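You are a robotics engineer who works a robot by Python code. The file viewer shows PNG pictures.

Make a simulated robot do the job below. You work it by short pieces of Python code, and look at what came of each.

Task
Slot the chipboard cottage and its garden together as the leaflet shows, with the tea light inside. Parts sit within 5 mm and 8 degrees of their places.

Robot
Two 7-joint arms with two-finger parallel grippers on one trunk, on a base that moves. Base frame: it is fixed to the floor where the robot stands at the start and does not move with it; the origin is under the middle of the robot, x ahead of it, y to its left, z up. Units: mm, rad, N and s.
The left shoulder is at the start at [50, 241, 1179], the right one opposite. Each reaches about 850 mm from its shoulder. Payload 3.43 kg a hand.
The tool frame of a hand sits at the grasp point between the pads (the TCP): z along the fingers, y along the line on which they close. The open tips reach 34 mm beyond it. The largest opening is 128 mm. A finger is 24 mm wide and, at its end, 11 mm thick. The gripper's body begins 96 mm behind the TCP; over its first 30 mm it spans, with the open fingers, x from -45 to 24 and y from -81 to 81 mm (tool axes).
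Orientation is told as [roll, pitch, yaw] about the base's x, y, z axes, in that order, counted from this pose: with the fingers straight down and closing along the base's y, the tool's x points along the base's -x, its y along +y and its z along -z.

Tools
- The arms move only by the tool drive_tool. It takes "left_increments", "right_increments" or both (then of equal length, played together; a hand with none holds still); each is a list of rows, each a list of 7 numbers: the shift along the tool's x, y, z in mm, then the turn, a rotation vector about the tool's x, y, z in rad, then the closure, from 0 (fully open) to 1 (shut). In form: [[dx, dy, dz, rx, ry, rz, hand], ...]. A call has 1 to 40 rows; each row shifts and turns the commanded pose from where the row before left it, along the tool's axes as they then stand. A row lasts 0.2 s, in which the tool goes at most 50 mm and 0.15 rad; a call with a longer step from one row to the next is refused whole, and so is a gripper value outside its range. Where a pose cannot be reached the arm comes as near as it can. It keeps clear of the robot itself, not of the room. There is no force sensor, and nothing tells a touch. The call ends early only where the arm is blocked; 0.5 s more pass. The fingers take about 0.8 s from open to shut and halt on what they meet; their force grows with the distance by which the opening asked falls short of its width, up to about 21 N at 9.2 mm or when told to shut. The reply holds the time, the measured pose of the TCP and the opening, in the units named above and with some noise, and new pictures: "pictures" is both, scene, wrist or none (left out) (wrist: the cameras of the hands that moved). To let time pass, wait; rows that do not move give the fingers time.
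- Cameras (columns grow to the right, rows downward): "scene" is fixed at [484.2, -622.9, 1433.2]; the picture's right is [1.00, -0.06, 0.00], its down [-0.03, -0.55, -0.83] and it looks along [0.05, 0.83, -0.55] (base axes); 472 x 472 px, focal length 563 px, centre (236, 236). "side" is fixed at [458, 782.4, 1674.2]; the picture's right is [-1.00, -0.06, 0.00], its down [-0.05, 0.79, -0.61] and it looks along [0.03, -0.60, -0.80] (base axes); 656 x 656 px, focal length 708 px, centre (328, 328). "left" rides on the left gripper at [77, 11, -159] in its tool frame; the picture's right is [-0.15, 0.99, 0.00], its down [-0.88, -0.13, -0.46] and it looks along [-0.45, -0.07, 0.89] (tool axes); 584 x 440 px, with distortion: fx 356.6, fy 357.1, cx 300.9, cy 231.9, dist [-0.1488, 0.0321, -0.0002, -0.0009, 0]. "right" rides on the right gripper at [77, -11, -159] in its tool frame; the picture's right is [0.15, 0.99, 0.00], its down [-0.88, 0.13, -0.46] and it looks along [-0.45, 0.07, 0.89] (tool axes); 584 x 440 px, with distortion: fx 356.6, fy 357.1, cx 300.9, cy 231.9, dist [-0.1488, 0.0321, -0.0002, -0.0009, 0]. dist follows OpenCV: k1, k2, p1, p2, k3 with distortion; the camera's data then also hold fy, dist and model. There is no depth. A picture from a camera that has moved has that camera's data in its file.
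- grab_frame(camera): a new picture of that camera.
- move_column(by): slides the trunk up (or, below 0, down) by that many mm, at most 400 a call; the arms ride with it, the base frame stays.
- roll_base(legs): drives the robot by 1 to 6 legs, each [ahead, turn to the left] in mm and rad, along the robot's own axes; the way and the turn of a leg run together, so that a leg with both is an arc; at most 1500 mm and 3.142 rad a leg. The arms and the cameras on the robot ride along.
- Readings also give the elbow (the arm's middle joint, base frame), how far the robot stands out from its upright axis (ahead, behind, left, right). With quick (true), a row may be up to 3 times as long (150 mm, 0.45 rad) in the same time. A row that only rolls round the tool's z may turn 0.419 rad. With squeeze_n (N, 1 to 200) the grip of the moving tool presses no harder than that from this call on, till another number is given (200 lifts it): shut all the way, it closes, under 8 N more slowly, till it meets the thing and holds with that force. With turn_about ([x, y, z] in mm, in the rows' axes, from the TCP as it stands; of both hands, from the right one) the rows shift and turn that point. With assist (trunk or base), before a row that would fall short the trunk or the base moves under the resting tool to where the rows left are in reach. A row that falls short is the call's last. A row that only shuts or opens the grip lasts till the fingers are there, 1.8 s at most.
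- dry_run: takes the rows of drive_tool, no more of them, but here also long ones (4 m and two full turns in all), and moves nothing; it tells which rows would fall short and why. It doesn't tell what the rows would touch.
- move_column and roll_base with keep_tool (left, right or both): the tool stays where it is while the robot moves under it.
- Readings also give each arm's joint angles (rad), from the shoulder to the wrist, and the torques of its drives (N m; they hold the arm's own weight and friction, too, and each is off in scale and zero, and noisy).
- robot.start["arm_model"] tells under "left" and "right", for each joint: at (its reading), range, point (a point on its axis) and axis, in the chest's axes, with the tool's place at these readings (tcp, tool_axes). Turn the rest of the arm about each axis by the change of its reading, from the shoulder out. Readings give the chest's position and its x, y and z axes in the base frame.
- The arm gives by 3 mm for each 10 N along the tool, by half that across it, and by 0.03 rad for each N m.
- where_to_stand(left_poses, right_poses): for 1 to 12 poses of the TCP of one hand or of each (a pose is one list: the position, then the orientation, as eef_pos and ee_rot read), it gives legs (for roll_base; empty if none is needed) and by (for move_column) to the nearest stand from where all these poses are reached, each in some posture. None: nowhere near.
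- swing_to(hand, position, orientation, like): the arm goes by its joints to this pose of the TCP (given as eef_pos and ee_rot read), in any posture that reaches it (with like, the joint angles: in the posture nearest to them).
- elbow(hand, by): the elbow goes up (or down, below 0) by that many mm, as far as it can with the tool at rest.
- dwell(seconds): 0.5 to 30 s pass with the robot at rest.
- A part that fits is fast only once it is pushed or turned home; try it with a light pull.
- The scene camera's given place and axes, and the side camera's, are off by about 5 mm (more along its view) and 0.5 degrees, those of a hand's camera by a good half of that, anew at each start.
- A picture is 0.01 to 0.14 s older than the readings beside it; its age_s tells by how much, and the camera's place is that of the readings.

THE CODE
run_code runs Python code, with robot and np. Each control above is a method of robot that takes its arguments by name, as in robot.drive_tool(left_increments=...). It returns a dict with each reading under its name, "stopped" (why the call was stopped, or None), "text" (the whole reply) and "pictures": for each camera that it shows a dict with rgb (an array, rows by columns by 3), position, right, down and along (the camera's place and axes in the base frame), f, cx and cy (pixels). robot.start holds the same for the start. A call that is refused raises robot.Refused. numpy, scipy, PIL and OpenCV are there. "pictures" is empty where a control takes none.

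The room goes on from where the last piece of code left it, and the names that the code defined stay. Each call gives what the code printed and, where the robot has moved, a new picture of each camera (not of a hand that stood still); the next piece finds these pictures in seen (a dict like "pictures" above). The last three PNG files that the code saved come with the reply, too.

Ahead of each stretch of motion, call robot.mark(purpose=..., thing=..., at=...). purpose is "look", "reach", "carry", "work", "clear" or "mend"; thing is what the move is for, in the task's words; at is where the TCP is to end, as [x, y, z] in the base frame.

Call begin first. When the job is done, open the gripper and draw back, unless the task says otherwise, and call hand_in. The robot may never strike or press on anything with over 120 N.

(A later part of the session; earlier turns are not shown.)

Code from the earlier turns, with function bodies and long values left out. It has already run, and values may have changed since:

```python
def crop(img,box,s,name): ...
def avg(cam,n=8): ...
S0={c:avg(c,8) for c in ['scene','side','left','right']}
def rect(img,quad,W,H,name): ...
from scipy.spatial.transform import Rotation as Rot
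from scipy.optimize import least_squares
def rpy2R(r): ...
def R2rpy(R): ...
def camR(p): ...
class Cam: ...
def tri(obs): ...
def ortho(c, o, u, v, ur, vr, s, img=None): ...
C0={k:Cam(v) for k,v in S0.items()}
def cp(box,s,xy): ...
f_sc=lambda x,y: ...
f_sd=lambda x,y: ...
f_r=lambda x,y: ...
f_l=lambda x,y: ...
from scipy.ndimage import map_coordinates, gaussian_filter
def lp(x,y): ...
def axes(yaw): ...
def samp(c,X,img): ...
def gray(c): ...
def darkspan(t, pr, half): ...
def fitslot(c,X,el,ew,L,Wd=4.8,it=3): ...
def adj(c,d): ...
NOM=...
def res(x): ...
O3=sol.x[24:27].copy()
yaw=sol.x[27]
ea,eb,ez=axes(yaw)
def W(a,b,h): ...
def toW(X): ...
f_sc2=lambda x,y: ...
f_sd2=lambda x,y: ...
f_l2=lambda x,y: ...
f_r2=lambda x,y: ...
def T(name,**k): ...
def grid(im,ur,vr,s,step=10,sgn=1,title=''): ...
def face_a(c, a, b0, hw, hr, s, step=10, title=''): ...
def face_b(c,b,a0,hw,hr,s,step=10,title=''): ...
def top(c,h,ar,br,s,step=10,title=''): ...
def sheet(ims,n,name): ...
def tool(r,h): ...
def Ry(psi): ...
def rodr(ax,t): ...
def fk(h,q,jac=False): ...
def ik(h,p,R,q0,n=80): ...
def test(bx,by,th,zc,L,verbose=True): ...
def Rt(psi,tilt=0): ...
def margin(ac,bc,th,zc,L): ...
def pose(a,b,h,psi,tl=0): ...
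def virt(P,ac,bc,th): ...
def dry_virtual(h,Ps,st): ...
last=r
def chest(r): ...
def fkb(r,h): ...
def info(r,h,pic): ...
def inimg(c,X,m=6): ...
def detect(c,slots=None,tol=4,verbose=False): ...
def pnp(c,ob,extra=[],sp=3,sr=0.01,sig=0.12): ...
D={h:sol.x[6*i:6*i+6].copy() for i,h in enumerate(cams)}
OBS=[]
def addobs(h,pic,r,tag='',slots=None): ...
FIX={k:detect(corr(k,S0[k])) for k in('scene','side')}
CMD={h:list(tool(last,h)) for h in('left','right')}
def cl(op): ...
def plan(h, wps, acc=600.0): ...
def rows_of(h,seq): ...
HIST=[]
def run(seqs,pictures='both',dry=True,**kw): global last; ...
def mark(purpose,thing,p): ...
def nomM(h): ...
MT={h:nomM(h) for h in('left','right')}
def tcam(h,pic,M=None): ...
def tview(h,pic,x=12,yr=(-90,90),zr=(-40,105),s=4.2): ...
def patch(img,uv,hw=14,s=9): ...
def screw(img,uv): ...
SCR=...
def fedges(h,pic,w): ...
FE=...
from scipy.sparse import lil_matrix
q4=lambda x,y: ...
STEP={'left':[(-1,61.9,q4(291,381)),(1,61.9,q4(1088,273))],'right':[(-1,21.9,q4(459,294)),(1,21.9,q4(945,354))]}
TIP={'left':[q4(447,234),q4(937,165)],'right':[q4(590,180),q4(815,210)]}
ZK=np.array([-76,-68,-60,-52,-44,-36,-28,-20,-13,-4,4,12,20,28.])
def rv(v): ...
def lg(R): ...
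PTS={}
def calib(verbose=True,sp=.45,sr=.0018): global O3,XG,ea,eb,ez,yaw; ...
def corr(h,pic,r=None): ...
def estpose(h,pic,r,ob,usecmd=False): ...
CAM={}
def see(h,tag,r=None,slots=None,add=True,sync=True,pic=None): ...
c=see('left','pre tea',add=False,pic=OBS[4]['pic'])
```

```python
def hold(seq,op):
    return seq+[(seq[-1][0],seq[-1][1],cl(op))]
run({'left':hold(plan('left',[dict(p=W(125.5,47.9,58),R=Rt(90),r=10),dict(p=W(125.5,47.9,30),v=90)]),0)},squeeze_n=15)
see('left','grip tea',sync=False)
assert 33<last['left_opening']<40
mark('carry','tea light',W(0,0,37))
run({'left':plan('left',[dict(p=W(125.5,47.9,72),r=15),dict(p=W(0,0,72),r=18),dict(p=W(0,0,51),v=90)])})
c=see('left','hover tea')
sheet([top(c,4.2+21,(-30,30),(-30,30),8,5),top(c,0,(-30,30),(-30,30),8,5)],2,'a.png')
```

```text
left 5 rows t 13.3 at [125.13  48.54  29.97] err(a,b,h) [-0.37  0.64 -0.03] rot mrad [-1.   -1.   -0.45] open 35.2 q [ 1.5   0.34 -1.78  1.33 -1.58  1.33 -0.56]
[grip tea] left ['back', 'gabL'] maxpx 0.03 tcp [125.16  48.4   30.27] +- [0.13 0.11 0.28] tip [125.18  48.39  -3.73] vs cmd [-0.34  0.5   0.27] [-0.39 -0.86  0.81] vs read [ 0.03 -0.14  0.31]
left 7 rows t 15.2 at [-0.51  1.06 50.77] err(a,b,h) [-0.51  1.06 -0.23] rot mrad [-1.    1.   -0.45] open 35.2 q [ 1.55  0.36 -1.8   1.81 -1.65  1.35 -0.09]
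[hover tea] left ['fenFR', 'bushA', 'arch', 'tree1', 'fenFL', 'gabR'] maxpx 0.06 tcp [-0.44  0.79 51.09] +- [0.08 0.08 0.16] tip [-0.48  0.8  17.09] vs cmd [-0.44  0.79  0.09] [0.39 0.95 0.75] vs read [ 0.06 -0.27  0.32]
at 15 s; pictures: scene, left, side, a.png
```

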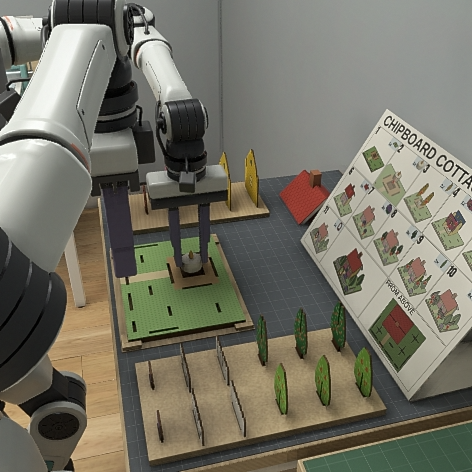

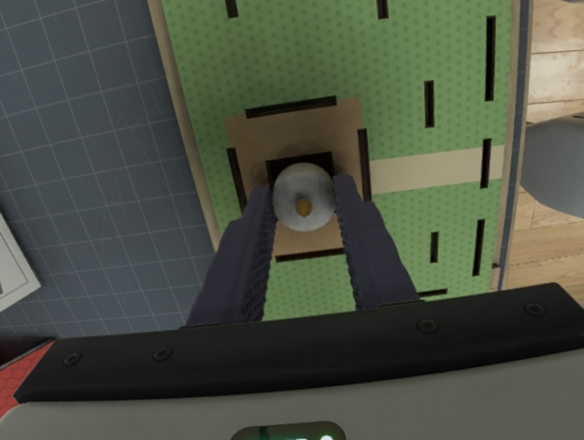

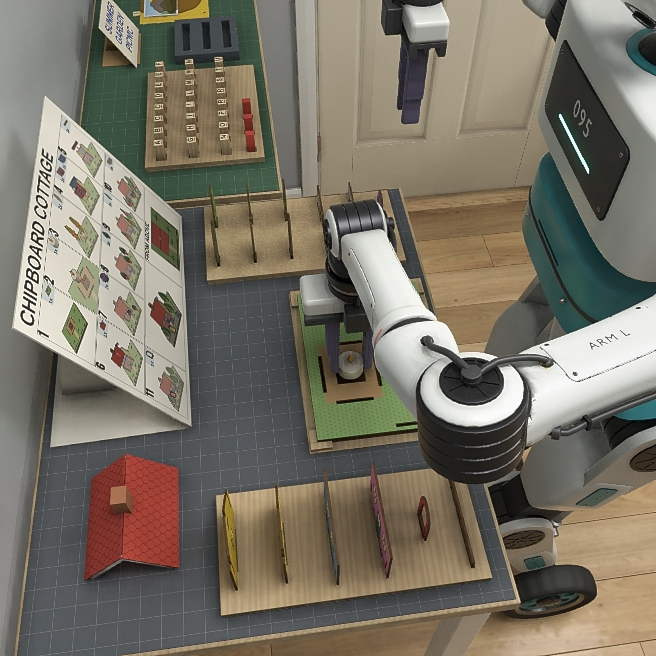

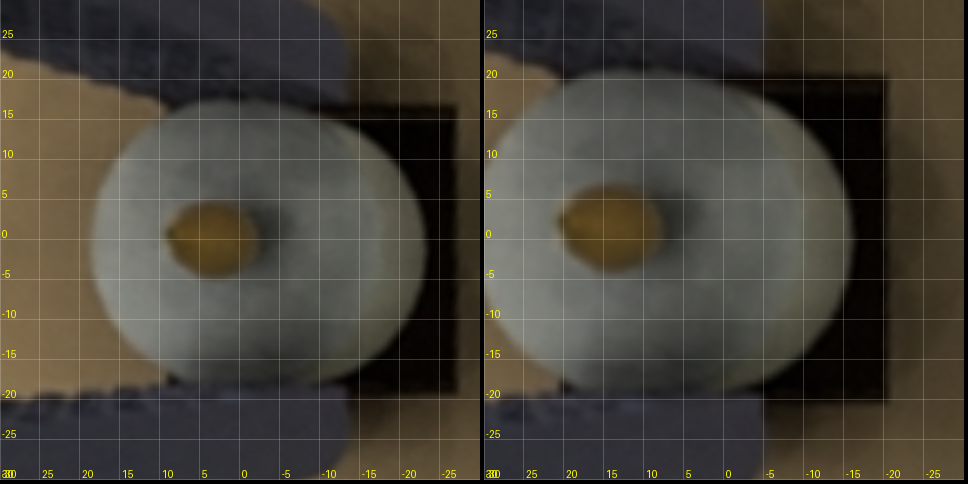

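```python
run({'left':plan('left',[dict(p=W(0,0.4,36.8),R=Rt(90),v=35)])})
c=see('left','tea in',sync=False)
A_=top(c,11.2,(-30,30),(-30,30),8,5)
mark('clear','tea light',W(0,0.4,100))
s=[(CMD['left'][0],CMD['left'][1],cl(52))]+plan('left',[dict(p=W(0,0.4,90),op=52)])
run({'left':s})
c=see('left','tea clear')
sheet([A_,top(c,11.2,(-30,30),(-30,30),8,5)],2,'a.png')
```

```text
left 3 rows t 16.2 at [-1.3   2.23 37.47] err(a,b,h) [-1.3   1.83  0.67] rot mrad [-1.    1.   -0.45] open 35.2 q [ 1.52  0.35 -1.82  1.8  -1.68  1.33 -0.09]
[tea in] left ['bushA', 'arch', 'tree1', 'fenFL', 'gabR'] maxpx 0.07 tcp [-0.75  1.05 36.99] +- [0.06 0.07 0.17] tip [-0.74  1.07  2.99] vs cmd [-0.75  0.65  0.19] [ 0.56 -0.2   0.32] vs read [ 0.55 -1.18 -0.47]
left 4 rows t 17.9 at [-0.57  1.28 89.67] err(a,b,h) [-0.57  0.88 -0.33] rot mrad [-1.   -1.   -0.45] open 52.0 q [ 1.61  0.37 -1.74  1.84 -1.58  1.41 -0.09]
[tea clear] left ['fenFR', 'bushA', 'arch', 'tree1', 'gabL', 'fenFL', 'gabR'] maxpx 0.20 tcp [-1.24 -0.03 90.01] +- [0.12 0.12 0.16] tip [-1.22 -0.03 56.01] vs cmd [-1.24 -0.43  0.01] [-0.22 -0.65  0.43] vs read [-0.67 -1.3   0.35]
at 18 s; pictures: scene, left, side, a.png
```

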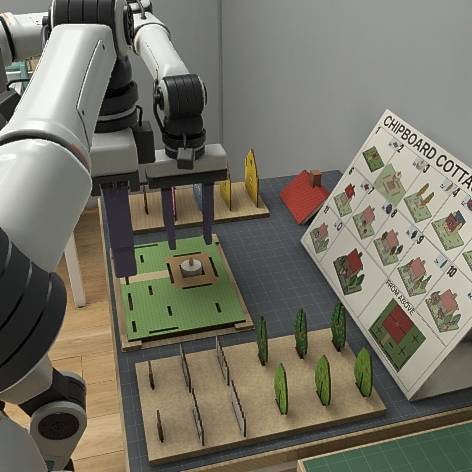

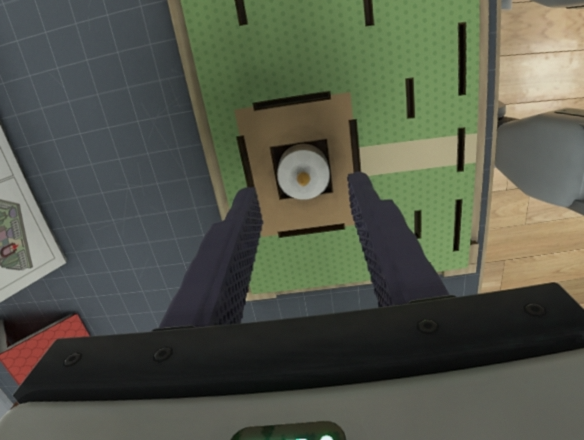

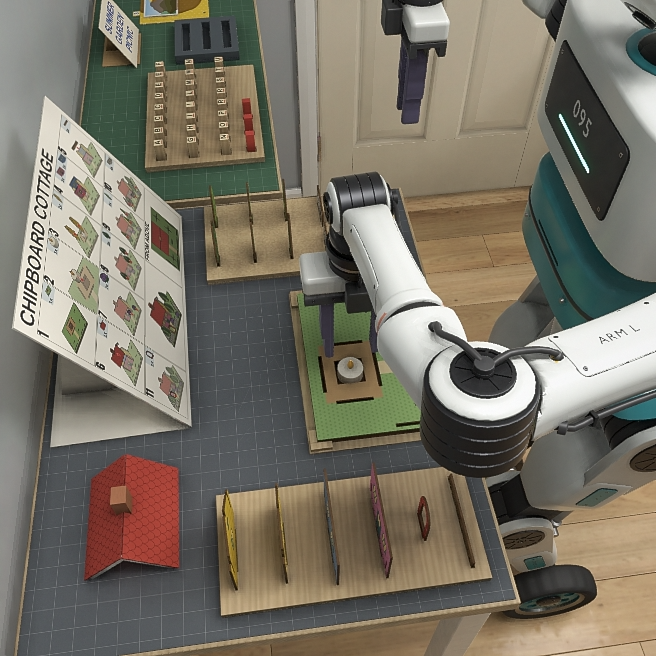

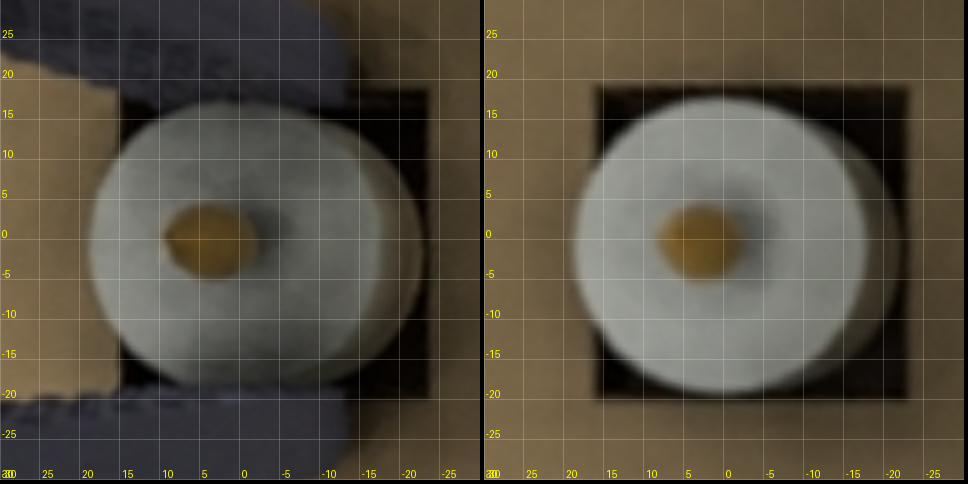

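```python
def recal(verbose=False):
    calib(verbose)
recal(True)
see('left','resync',add=False)
mark('reach','gable wall',W(120,240,89))
run({'left':plan('left',[dict(p=W(0,20,120),op=22,r=30),dict(p=W(120,240,190),R=Rt(90),r=45),dict(p=W(120,240,89),v=150)])},squeeze_n=200)
c=see('left','at gable1')
sheet([top(c,-3,(40,200),(165,315),5)],1,'a.png')
```

```text
O [457.83 211.48 815.76] +- [0.2  0.22 0.97] yaw 10.777 +- 0.047
left [  77.95   10.53 -162.45] [-2.08 -2.75 -3.03] +- [0.3  0.14 0.96] [0.89 0.76 0.73]
right [  74.06  -10.83 -155.24] [ 2.15 -3.32  0.61] +- [0.32 0.16 0.96] [1.08 0.98 1.  ]
geom [  23.55 -106.65   29.27   53.29   16.36  -10.63   11.62   34.76   17.57   17.37   16.94   17.43   17.18   16.74   17.41   17.15   16.81   11.55   11.01
   10.94   11.26   11.17]
start left 14 [ 0.3   0.02 -0.01] [ 0.71 -1.36  0.13]
rolled left 14 [-0.42  0.34  0.05] [0.25 1.91 0.07]
start right 8 [ 0.37 -0.46 -0.17] [-5.09 -1.24 -1.93]
rolled right 9 [ 0.21  0.67 -0.19] [ 0.8  -1.51 -4.16]
pre tea left 3 [-1.09  0.12  0.33] [0.59 2.49 0.12]
pre tea right 13 [ 0.13  0.09 -0.15] [-0.52 -1.23 -3.49]
grip tea left 2 [0.05 0.18 0.22] [0.38 0.32 0.52]
hover tea left 6 [0.11 0.14 0.28] [0.52 0.23 0.59]
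tea in left 5 [ 0.75 -0.65 -0.53] [ 0.88 -0.83  0.23]
tea clear left 7 [-0.4  -1.05  0.3 ] [0.02 0.53 0.28]
[resync] left ['fenFR', 'bushA', 'arch', 'tree1', 'gabL', 'fenFL', 'gabR'] maxpx 0.18 tcp [-1.24  0.19 89.96] +- [0.12 0.12 0.15] tip [-1.21  0.16 55.96] vs cmd [ 0.06  0.34 -0.02] [-0.57 -0.05 -0.59] vs read [-0.61 -0.97  0.32]
left 11 rows t 20.6 at [121.33 241.29  86.84] err(a,b,h) [ 1.33  1.29 -2.16] rot mrad [-1.    1.    0.11] open 22.2 q [ 1.59  0.84 -1.73  1.53 -1.55  1.43 -0.87]
[at gable1] left [] maxpx 0.00 tcp [121.03 241.04  87.18] +- [0.44 0.46 0.48] tip [121.03 241.01  53.18] vs cmd [ 1.03  1.04 -1.82] [-0.89  0.14  0.48] vs read [-0.3  -0.25  0.34]
at 21 s; pictures: scene, left, side, a.png
```

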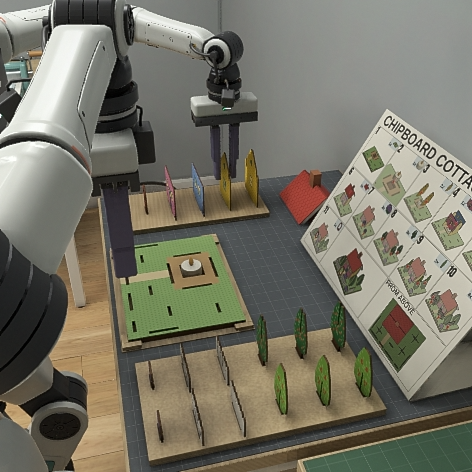

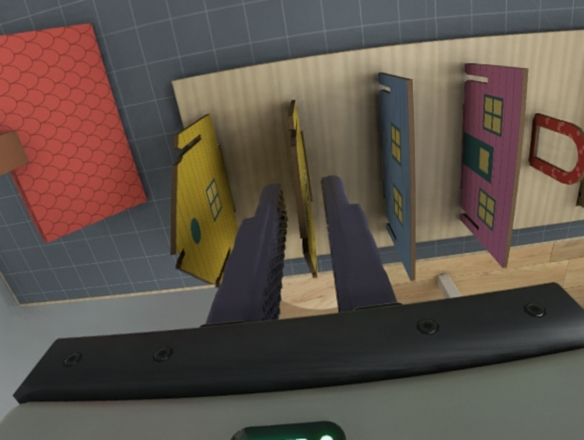

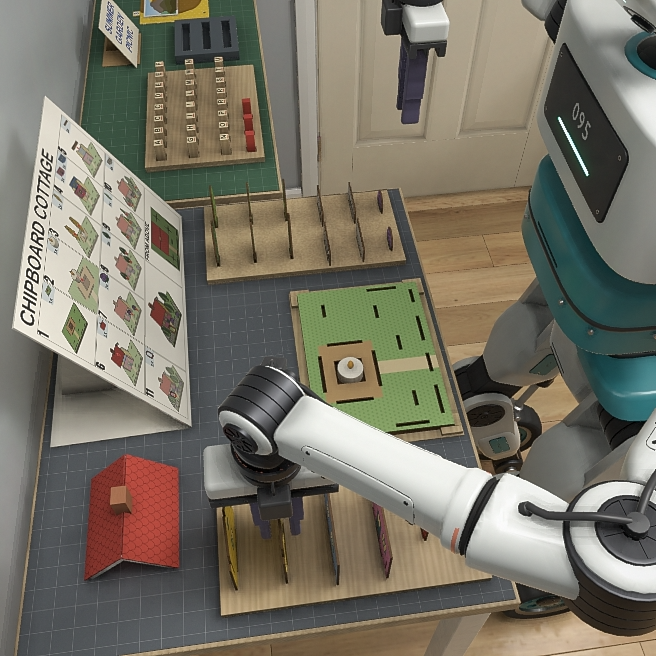

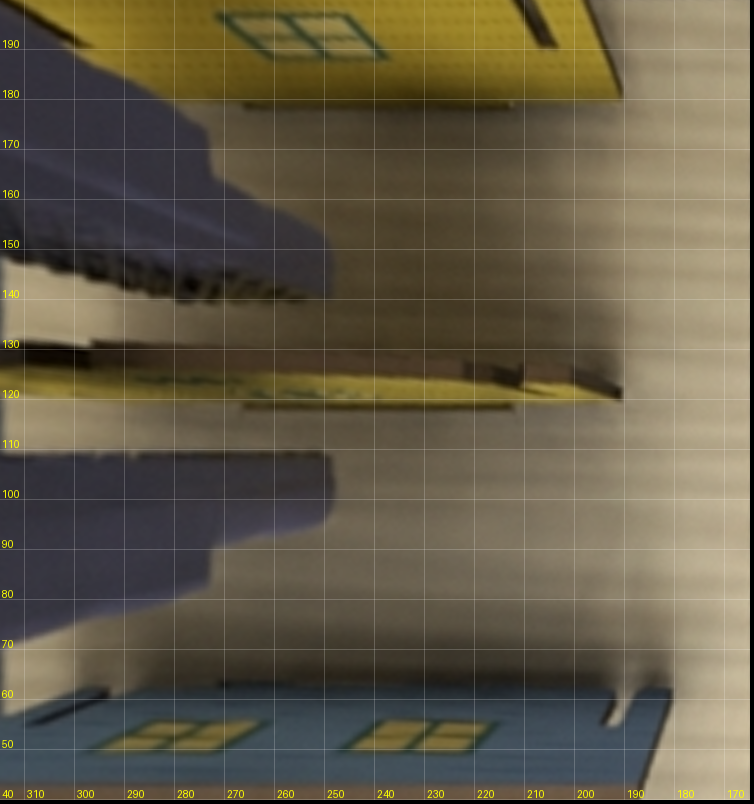

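```python
cs=Cam(c.p,c.pos-0.9*ea+0.8*eb,c.R)
sheet([face_a(cs,1.5,240,70,(-15,85),5.3),face_a(cs,-53.5,240,70,(-15,85),5.3),face_a(cs,178.5,240,70,(-15,125),5.3),face_a(cs,61.5,240,70,(-15,85),5.3)],2,'a.png')
crop(c.rgb,(250,80,370,300),6,'b.png')
```

```text
at 21 s; pictures: a.png, b.png
```

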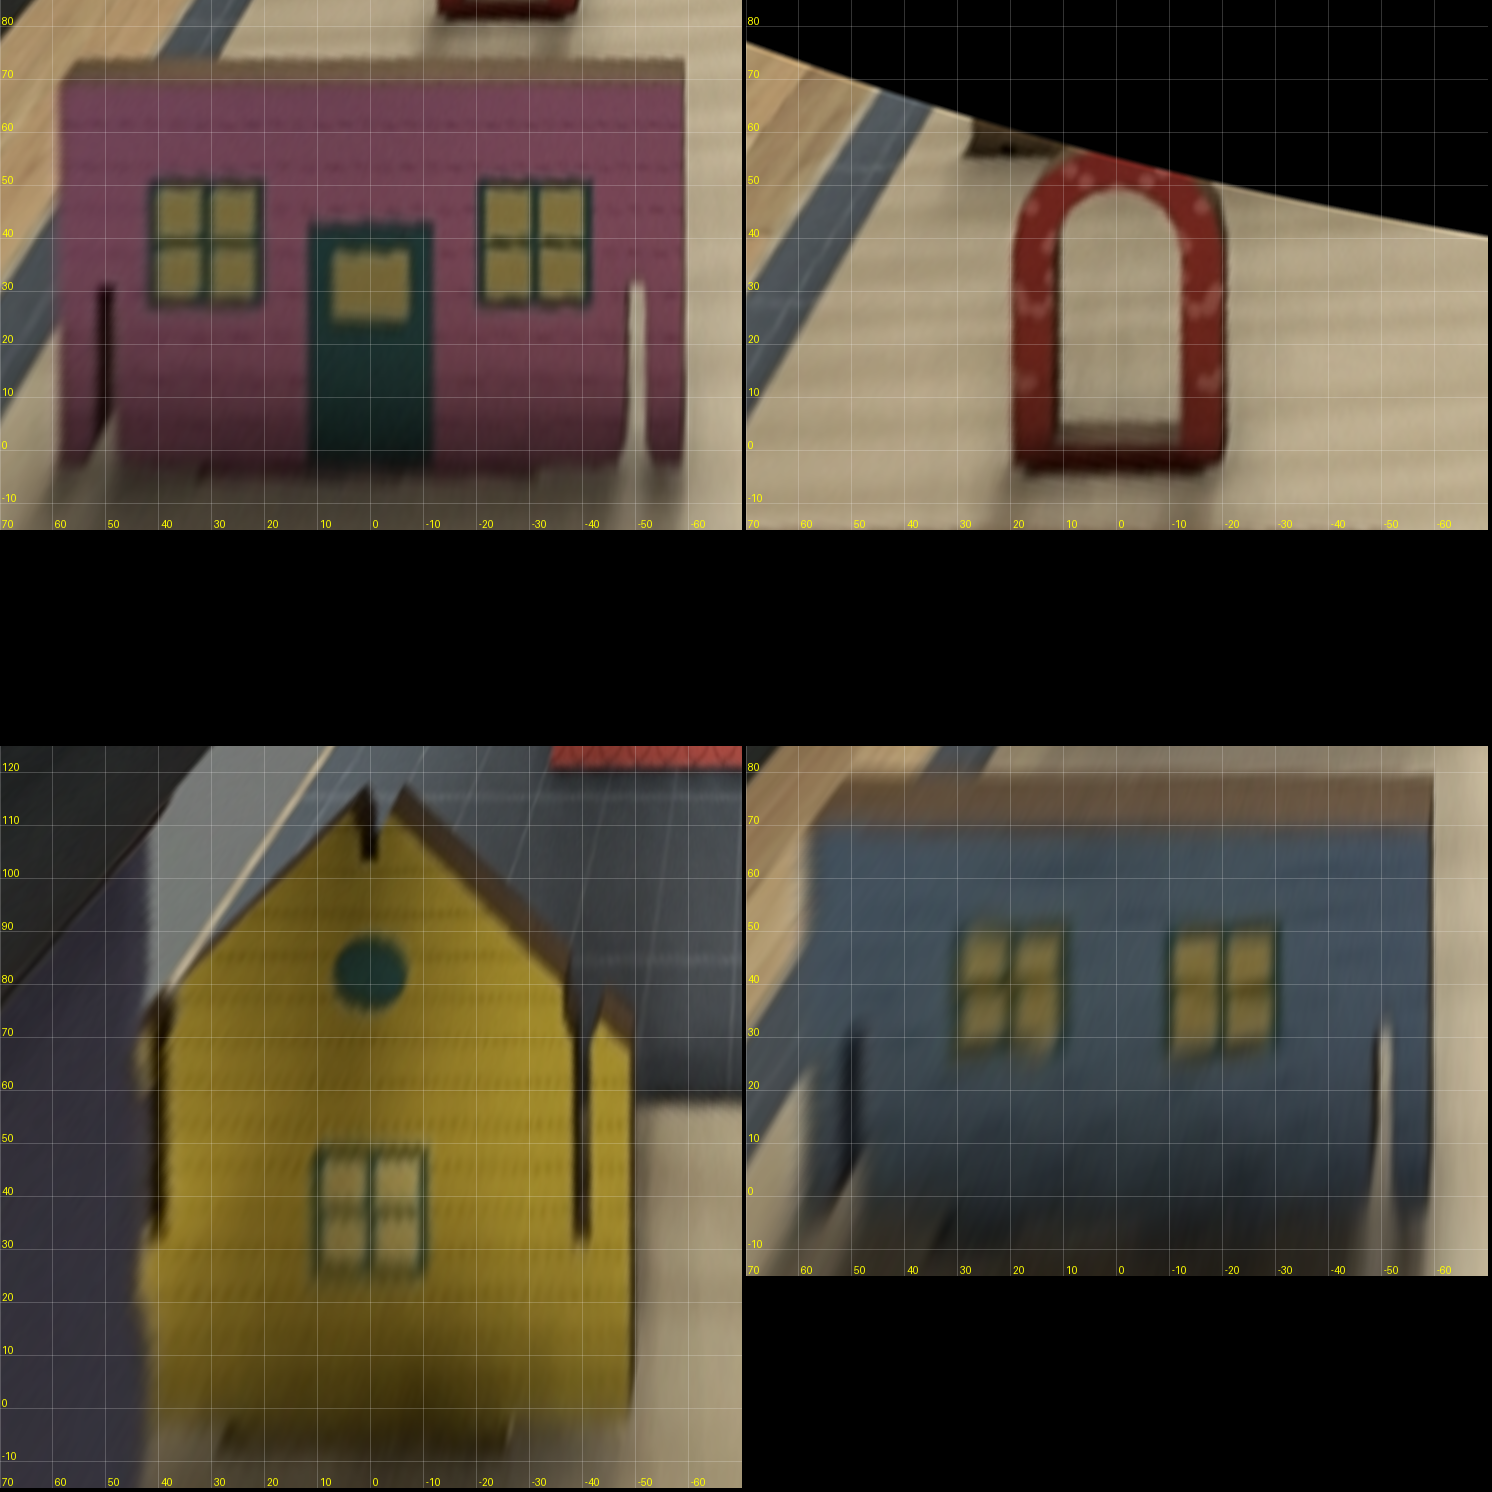

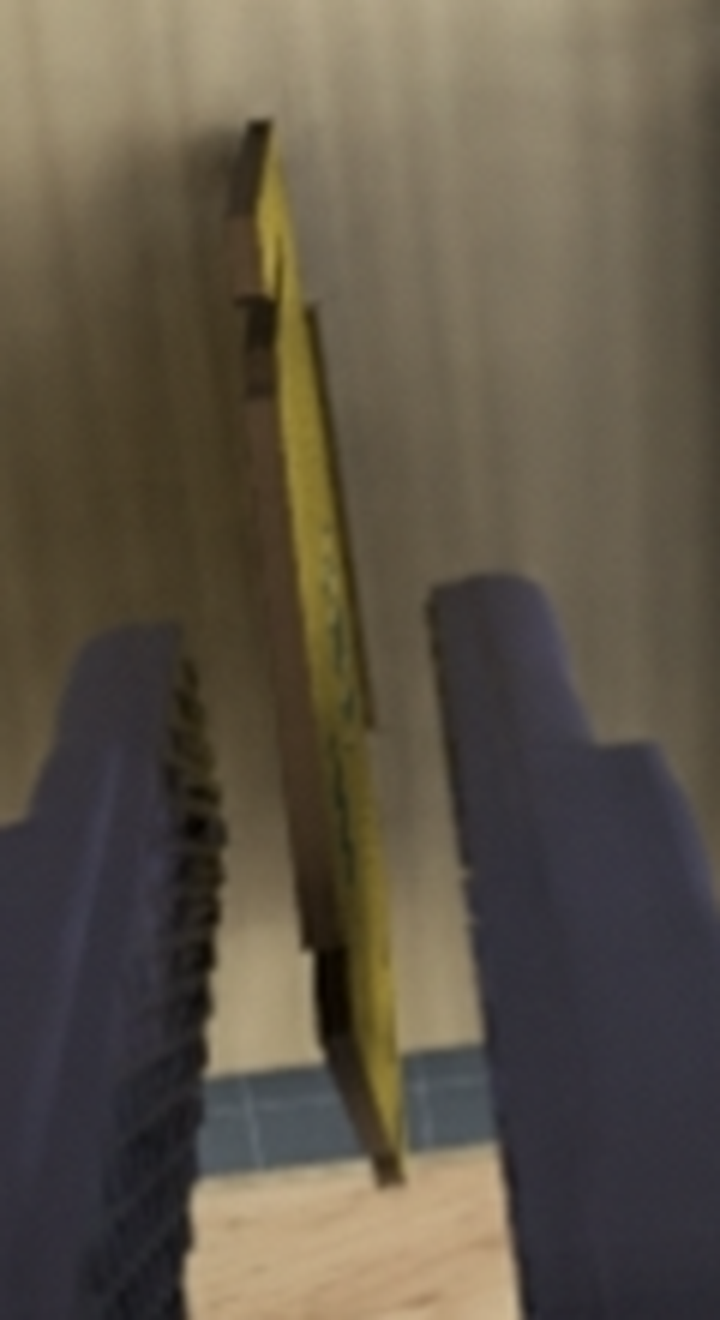

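```python
CMD['left'][0]=CMD['left'][0]-0.9*ea+0.8*eb
def close(h,op=0,**kw):
    return run({h:[(CMD[h][0],CMD[h][1],cl(op))]},dry=False,**kw)
close('left'); PG=last['pictures']['left']; assert last['left_opening']<5
mark('carry','gable wall',W(1.8,-50,90))
p=toW(CMD['left'][0])
run({'left':plan('left',[dict(p=W(p[0],p[1],140),r=28,v=150),dict(p=W(115,130,143),r=40),dict(p=W(1.8,-50,145),R=Rt(0),r=15),dict(p=W(1.8,-50,104),v=90)])})
c=see('left','hover gabR')
crop(c.rgb,(230,60,390,300),6,'a.png')
```

```text
left 1 rows t 21.3 at [121.25 241.4   86.74] err(a,b,h) [ 1.12 -0.44 -0.44] rot mrad [-0.11  0.86 -0.37] open 2.7 q [ 1.59  0.84 -1.73  1.53 -1.55  1.43 -0.87]
left 19 rows t 25.5 at [  2.13 -51.79 104.44] err(a,b,h) [ 0.33 -1.79  0.44] rot mrad [ 1.   -5.    1.91] open 2.7 q [ 1.62  0.21 -1.68  1.71 -1.54  1.46 -1.63]
[hover gabR] left ['bushA', 'tree2', 'back', 'tree3', 'fenR', 'gabL', 'bushB', 'front'] maxpx 0.16 tcp [  2.15 -50.99 104.98] +- [0.15 0.13 0.1 ] tip [  2.21 -50.94  70.98] vs cmd [ 0.35 -0.99  0.98] [ 1.5  -1.89  1.08] vs read [0.02 0.8  0.54]
at 25 s; pictures: scene, left, side, a.png
```

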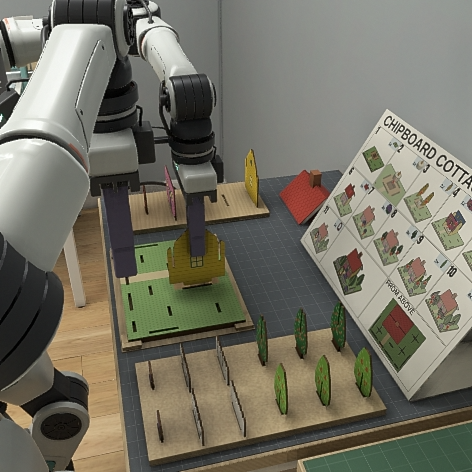

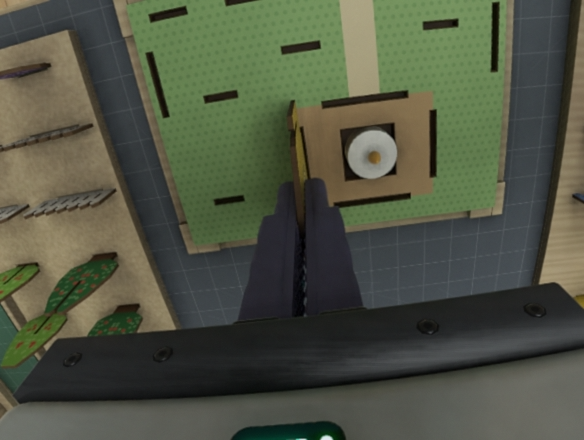

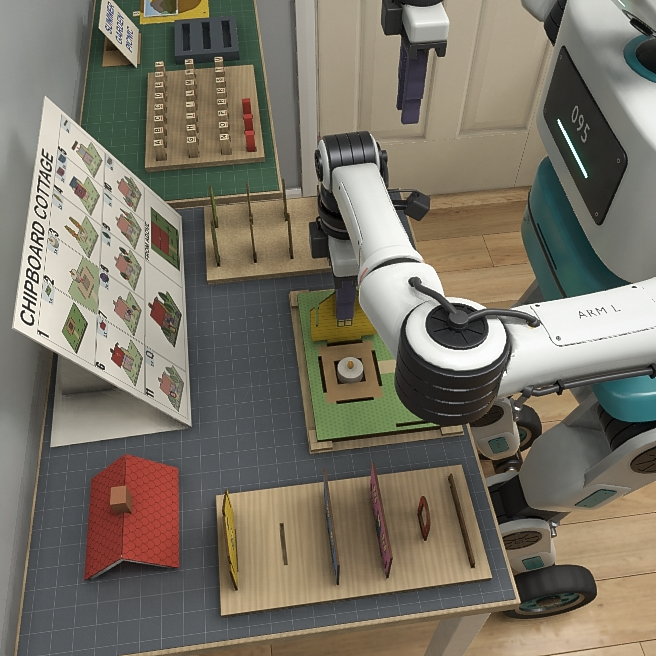

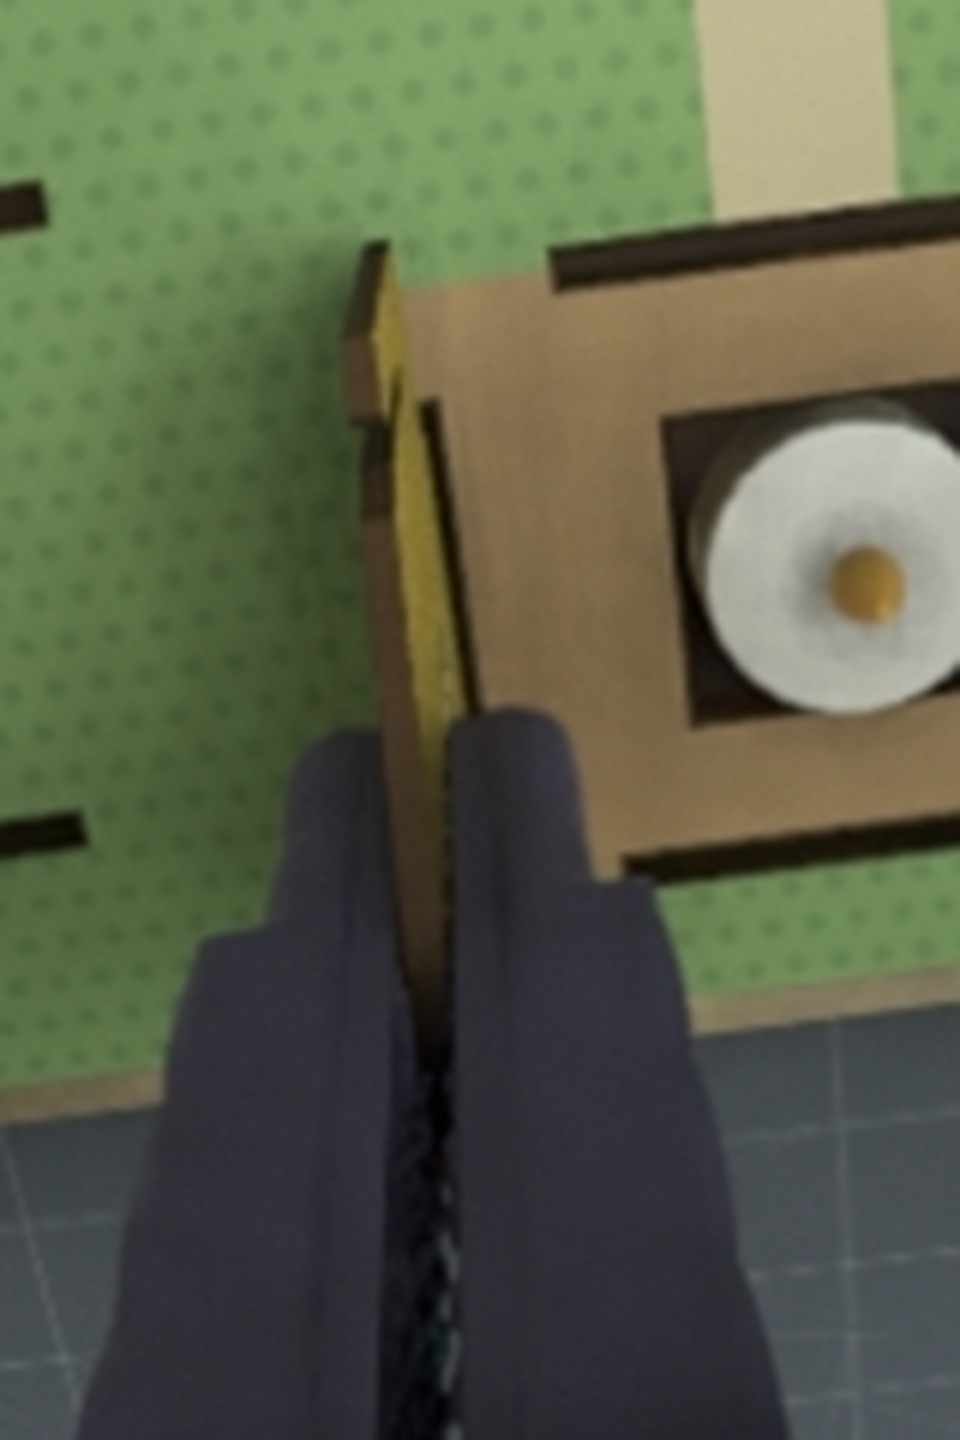

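```python
sc=corr('scene',last['pictures']['scene']); sd=corr('side',last['pictures']['side'])
sheet([top(c,14.8,(-60,20),(-70,-30),9,5),face_b(sc,-52.5,0,60,(-10,70),7,5),face_b(sd,-49.5,0,60,(-10,70),7,5),top(sd,-3,(100,140),(200,280),9,5)],2,'a.png')
```

```text
Traceback (most recent call last):
  File "code36", line 2, in <module>
    sc=corr('scene',last['pictures']['scene']); sd=corr('side',last['pictures']['side'])
                                                               ~~~~~~~~~~~~~~~~^^^^^^^^
KeyError: 'side'
at 25 s; pictures: none, as the robot has not moved
```

```python
def fixed(k): return corr(k,robot.grab_frame(camera=k)['pictures'][k])
sc=fixed('scene'); sd=fixed('side')
sheet([top(c,14.8,(-60,20),(-70,-30),9,5),face_b(sc,-52.5,0,60,(-10,70),7,5),face_b(sd,-49.5,0,60,(-10,70),7,5),top(sd,-3,(100,140),(200,280),9,5)],2,'a.png')
```

```text
at 25 s; pictures: a.png
```

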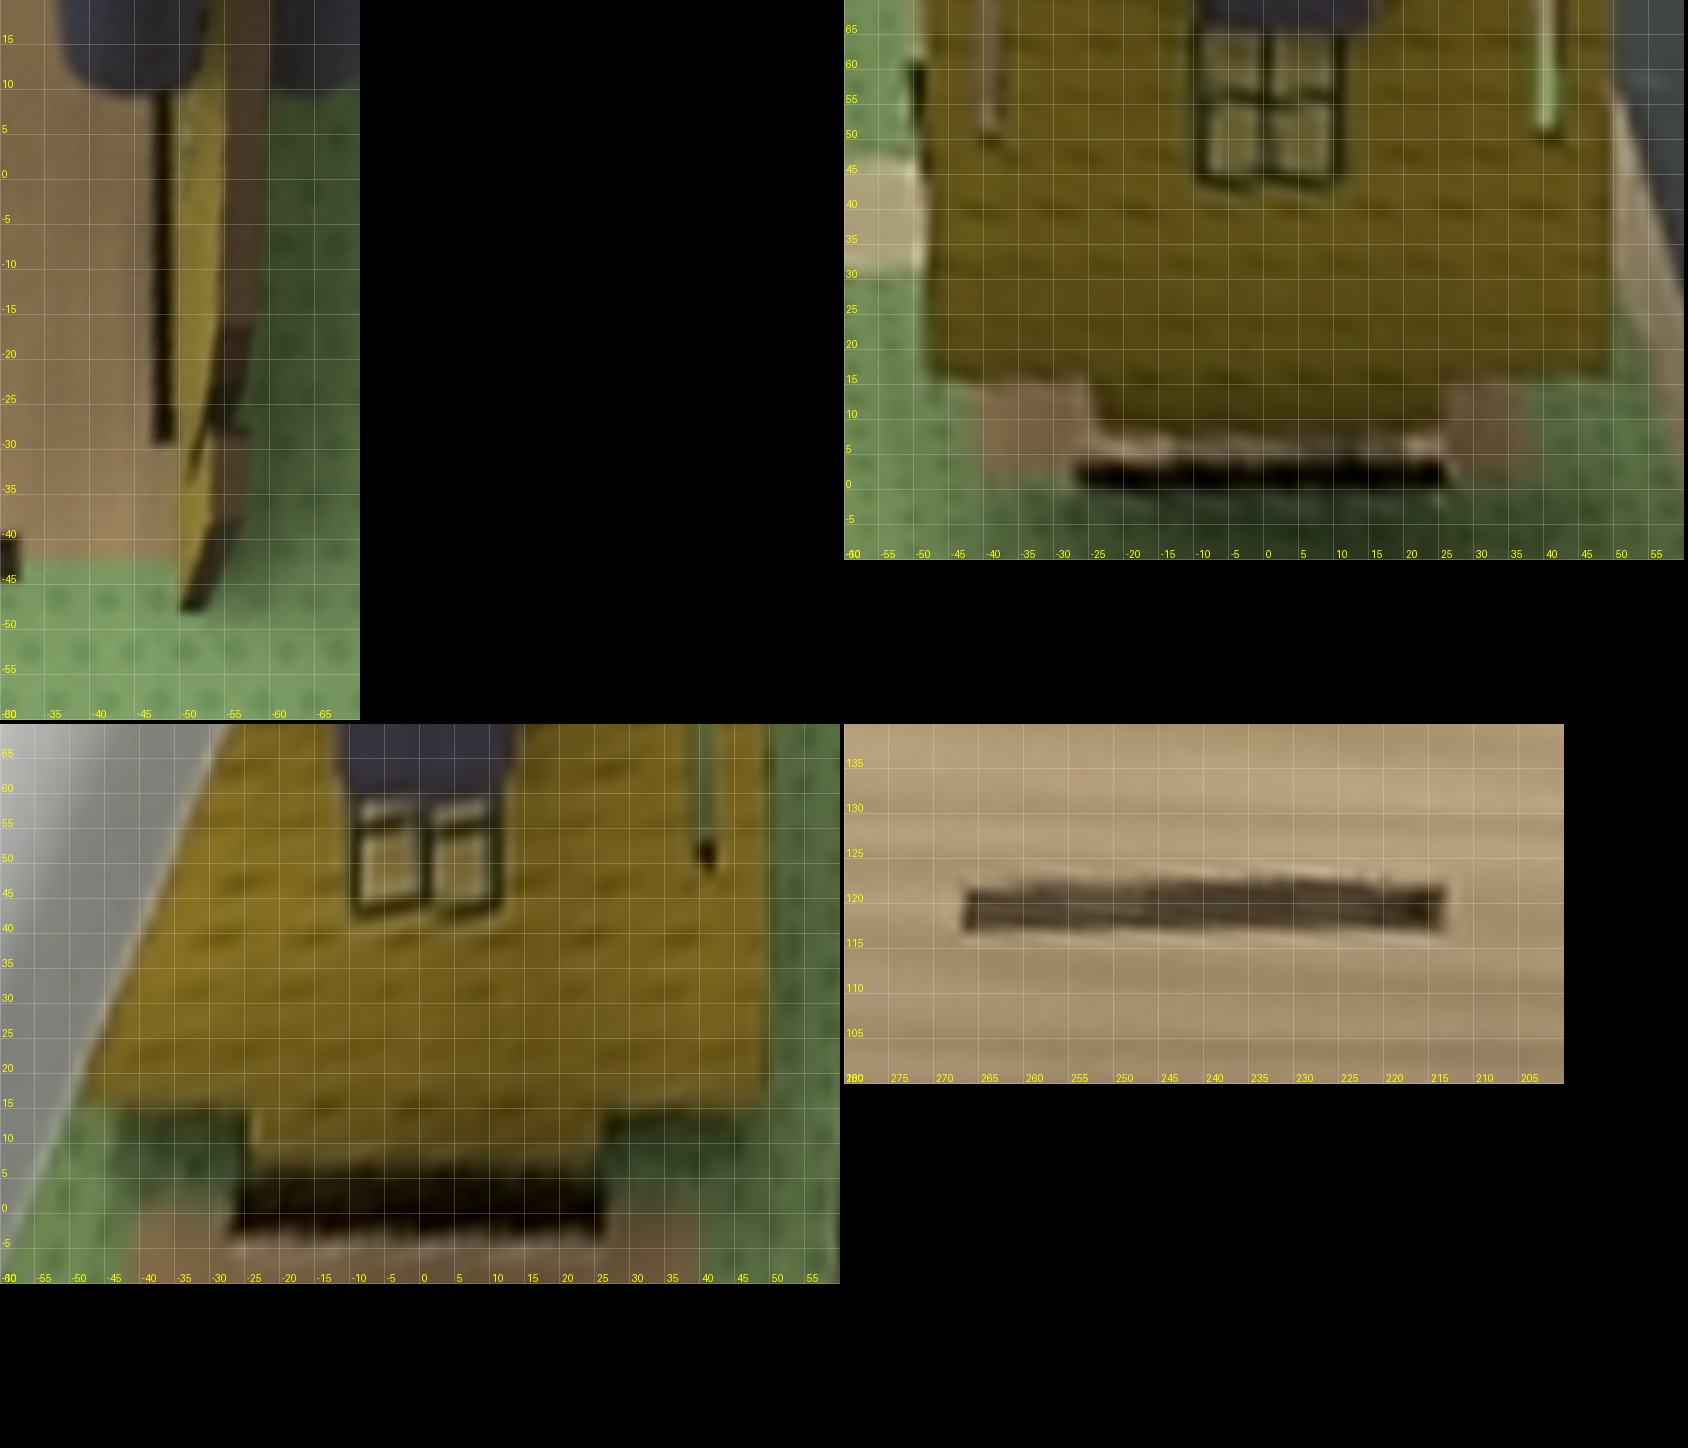

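```python
def edgeprof(c,P0,P1,n_dir,k=8,hw=4):
    # along segment P0-P1 (tool frame), gradient peaks across n_dir
    g=c.rgb.astype(float)@[.3,.59,.11]; out=[]
    for i in range(k):
        s=(i+np.linspace(0,1,9))/k; t=np.arange(-hw,hw+.01,.05)
        X=(np.array(P0)+s[:,None]*(np.array(P1)-np.array(P0)))[None]+t[:,None,None]*np.array(n_dir)
        uv=c.proj(X); pr=map_coordinates(g,[uv[...,1],uv[...,0]],order=3,mode='nearest').mean(1); d=np.gradient(pr,t)
        pk=[(round(t[j],2),round(d[j])) for j in range(1,len(t)-1) if abs(d[j])>=abs(d[j-1]) and abs(d[j])>abs(d[j+1]) and abs(d[j])>6]
        out.append(pk); print(X[len(t)//2,4],[(float(a),b) for a,b in pk])
tc_=tcam('left',last['pictures']['left'])
zs=90.2; x0=1.25
print('near edge');edgeprof(tc_,[49+x0,0,zs-4],[49+x0,0,zs-66],[0,1,0],5)
print('slope');edgeprof(tc_,[35+x0,0,zs-84.5],[20+x0,0,zs-99],[0,1,0],4)
print('shoulder');edgeprof(tc_,[46+x0,0,zs],[27+x0,0,zs],[0,1,0],3)
print('tab');edgeprof(tc_,[20+x0,0,zs+8],[-8+x0,0,zs+8],[0,1,0],3,6)
```

```text
near edge
[50.25 -0.   80.  ] [(-1.85, -49), (1.15, 76), (3.05, -8)]
[50.25 -0.   67.6 ] [(-1.9, -40), (0.95, 70), (2.05, 28), (3.2, -11)]
[50.25 -0.   55.2 ] [(-1.75, -33), (1.05, 68), (2.4, 23)]
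[50.25 -0.   42.8 ] [(-3.65, -7), (-1.75, -21), (-0.3, -9), (0.9, 83), (2.15, -8), (3.2, 11)]
[50.25 -0.   30.4 ] [(-1.85, -26), (-0.15, -7), (1.05, 88), (2.1, -12), (3.45, 10)]
slope
[34.38 -0.    3.89] [(-1.75, -7), (1.35, 77), (2.7, -10)]
[30.62 -0.    0.26] [(-1.9, -11), (1.3, 76), (3.45, -10)]
[26.88 -0.   -3.36] [(-1.75, -7), (-1.15, 6), (1.35, 62)]
[23.12 -0.   -6.99] [(-1.55, 31), (1.35, 24), (2.9, -25), (3.8, -8)]
shoulder
[44.08 -0.   90.2 ] [(-3.6, -14), (-1.45, 39), (-0.45, 21), (1.2, 15)]
[37.75 -0.   90.2 ] [(-2.5, 56), (-1.1, -12), (1.4, 7)]
[31.42 -0.   90.2 ] [(-2.65, 36), (-1.75, -13), (-0.3, 28), (1.5, -32)]
tab
[16.58 -0.   98.2 ] [(-3.45, 52), (-1.8, -6), (1.5, -69), (3.7, 57)]
[ 7.25 -0.   98.2 ] [(-4.0, 51), (1.5, -64), (3.65, 52)]
[-2.08 -0.   98.2 ] [(-4.45, 43), (1.5, -61), (3.6, 50)]
at 25 s; pictures: none, as the robot has not moved
```

```python
HELD=np.array([1.25,-0.1,89.8])  # shoulder centre in tool frame
def tcp_for(a,b,h,psi,held=None):
    R=Rt(psi); return W(a,b,h)-R@(HELD if held is None else held)
def partpos(h,held=None):
    c=CAM[h]; R=c.R@MT[h][1].T; p=c.pos-R@MT[h][0]; return toW(p+R@(HELD if held is None else held))
print(partpos('left'))
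run({'left':plan('left',[dict(p=tcp_for(0,-50,9.2,0),R=Rt(0),v=30)])})
c=see('left','mouth gabR'); print(partpos('left'))
```

```text
[  1.07 -50.96  15.18]
left 2 rows t 26.1 at [  1.48 -51.46 100.54] err(a,b,h) [ 0.23 -1.56  1.54] rot mrad [ 1.   -3.    1.91] open 2.7 q [ 1.61  0.21 -1.69  1.71 -1.55  1.45 -1.63]
[mouth gabR] left ['bushA', 'tree2', 'tree3', 'fenR', 'tree1', 'gabL', 'bushB', 'front'] maxpx 0.12 tcp [  1.91 -51.14  99.68] +- [0.12 0.12 0.1 ] tip [  1.99 -51.13  65.68] vs cmd [ 0.66 -1.24  0.68] [ 0.07 -2.24  1.76] vs read [ 0.43  0.33 -0.86]
[  0.86 -51.23   9.88]
at 26 s; pictures: scene, left, side
```

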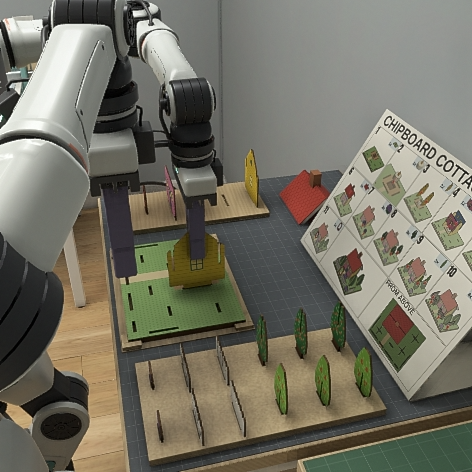

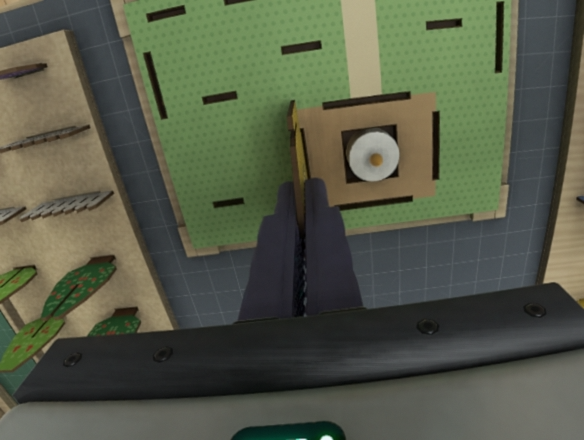

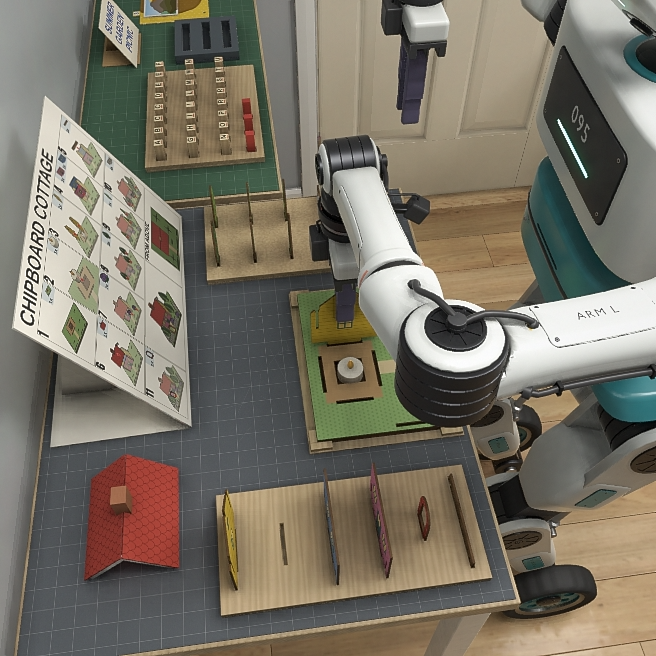

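```python
run({'left':plan('left',[dict(p=tcp_for(-0.2,-49.8,9.0,0),R=Rt(0),v=30)])})
c=see('left','mouth gabR 2'); print(partpos('left'))
for h_,p_,R_,r_ in HIST[-3:]: print(r_['left_joint angles'],r_['left_joint torques'],r_['chest position'])
```

```text
left 1 rows t 26.8 at [  1.05 -49.45  97.94] err(a,b,h) [-0.    0.25 -0.86] rot mrad [ 0.99 -2.   -6.09] open 2.7 q [ 1.61  0.22 -1.69  1.72 -1.55  1.45 -1.64]
[mouth gabR 2] left ['bushA', 'tree2', 'tree3', 'fenR', 'tree1', 'gabL', 'bushB'] maxpx 0.16 tcp [  1.22 -49.84  98.13] +- [0.12 0.13 0.1 ] tip [  1.27 -49.87  64.13] vs cmd [ 0.17 -0.14 -0.67] [-0.69 -1.45 -7.85] vs read [ 0.17 -0.39  0.19]
[  0.1  -49.99   8.33]
[1.618, 0.213, -1.684, 1.709, -1.541, 1.463, -1.63] [13.53, 0.37, 5.82, -0.1, -0.07, -0.04, 0.12] [72.3, 102.5, 1175.3]
[1.611, 0.213, -1.691, 1.707, -1.55, 1.454, -1.628] [13.44, -0.24, 5.8, -0.19, -0.1, -0.03, 0.09] [72.3, 102.5, 1175.3]
[1.609, 0.22, -1.693, 1.716, -1.552, 1.452, -1.637] [14.15, 0.2, 6.2, 0.09, 0.03, 0.06, 0.02] [72.3, 102.4, 1175.3]
at 27 s; pictures: scene, side
```

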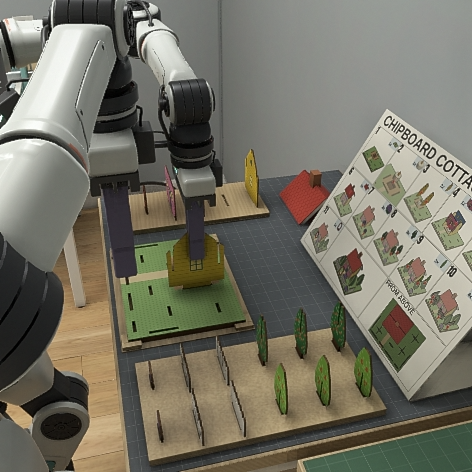

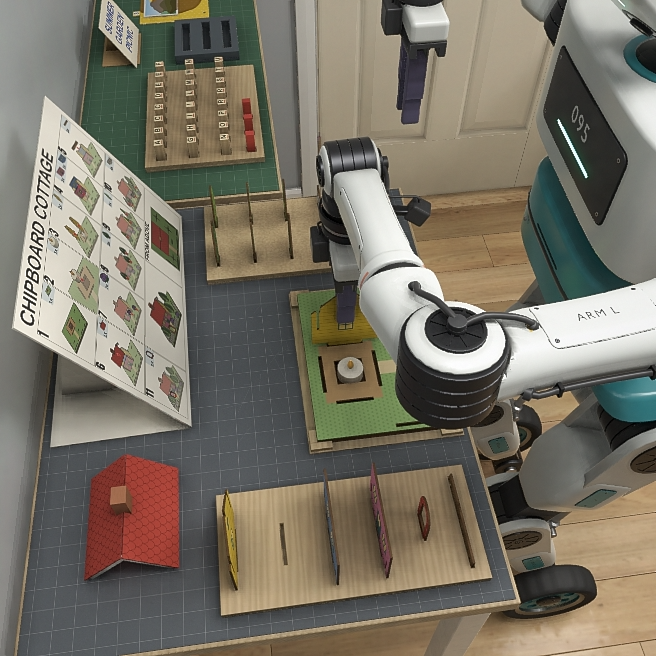

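```python
run({'left':plan('left',[dict(p=CMD['left'][0]-8.6*ez,v=25)])})
c=see('left','in gabR'); print(partpos('left'))
sc=fixed('scene'); sd=fixed('side')
sheet([top(c,0,(-60,20),(-70,-30),7,5),face_b(sc,-51.5,0,60,(-10,70),6,5),face_b(sd,-48.5,0,60,(-10,70),6,5)],3,'a.png')
```

```text
left 2 rows t 27.4 at [  2.49 -48.81  89.74] err(a,b,h) [1.27 1.03 0.21] rot mrad [0.68 0.45 1.76] open 2.7 q [ 1.59  0.22 -1.7   1.71 -1.57  1.44 -1.64]
[in gabR] left ['bushA', 'tree2', 'tree3', 'fenR', 'tree1', 'gabL', 'bushB', 'front'] maxpx 0.15 tcp [  1.63 -49.47  90.18] +- [0.11 0.12 0.1 ] tip [  1.64 -49.55  56.18] vs cmd [0.41 0.38 0.65] [-1.65  1.04  1.3 ] vs read [-0.86 -0.66  0.44]
[  0.42 -49.77   0.38]
at 27 s; pictures: scene, left, side
```

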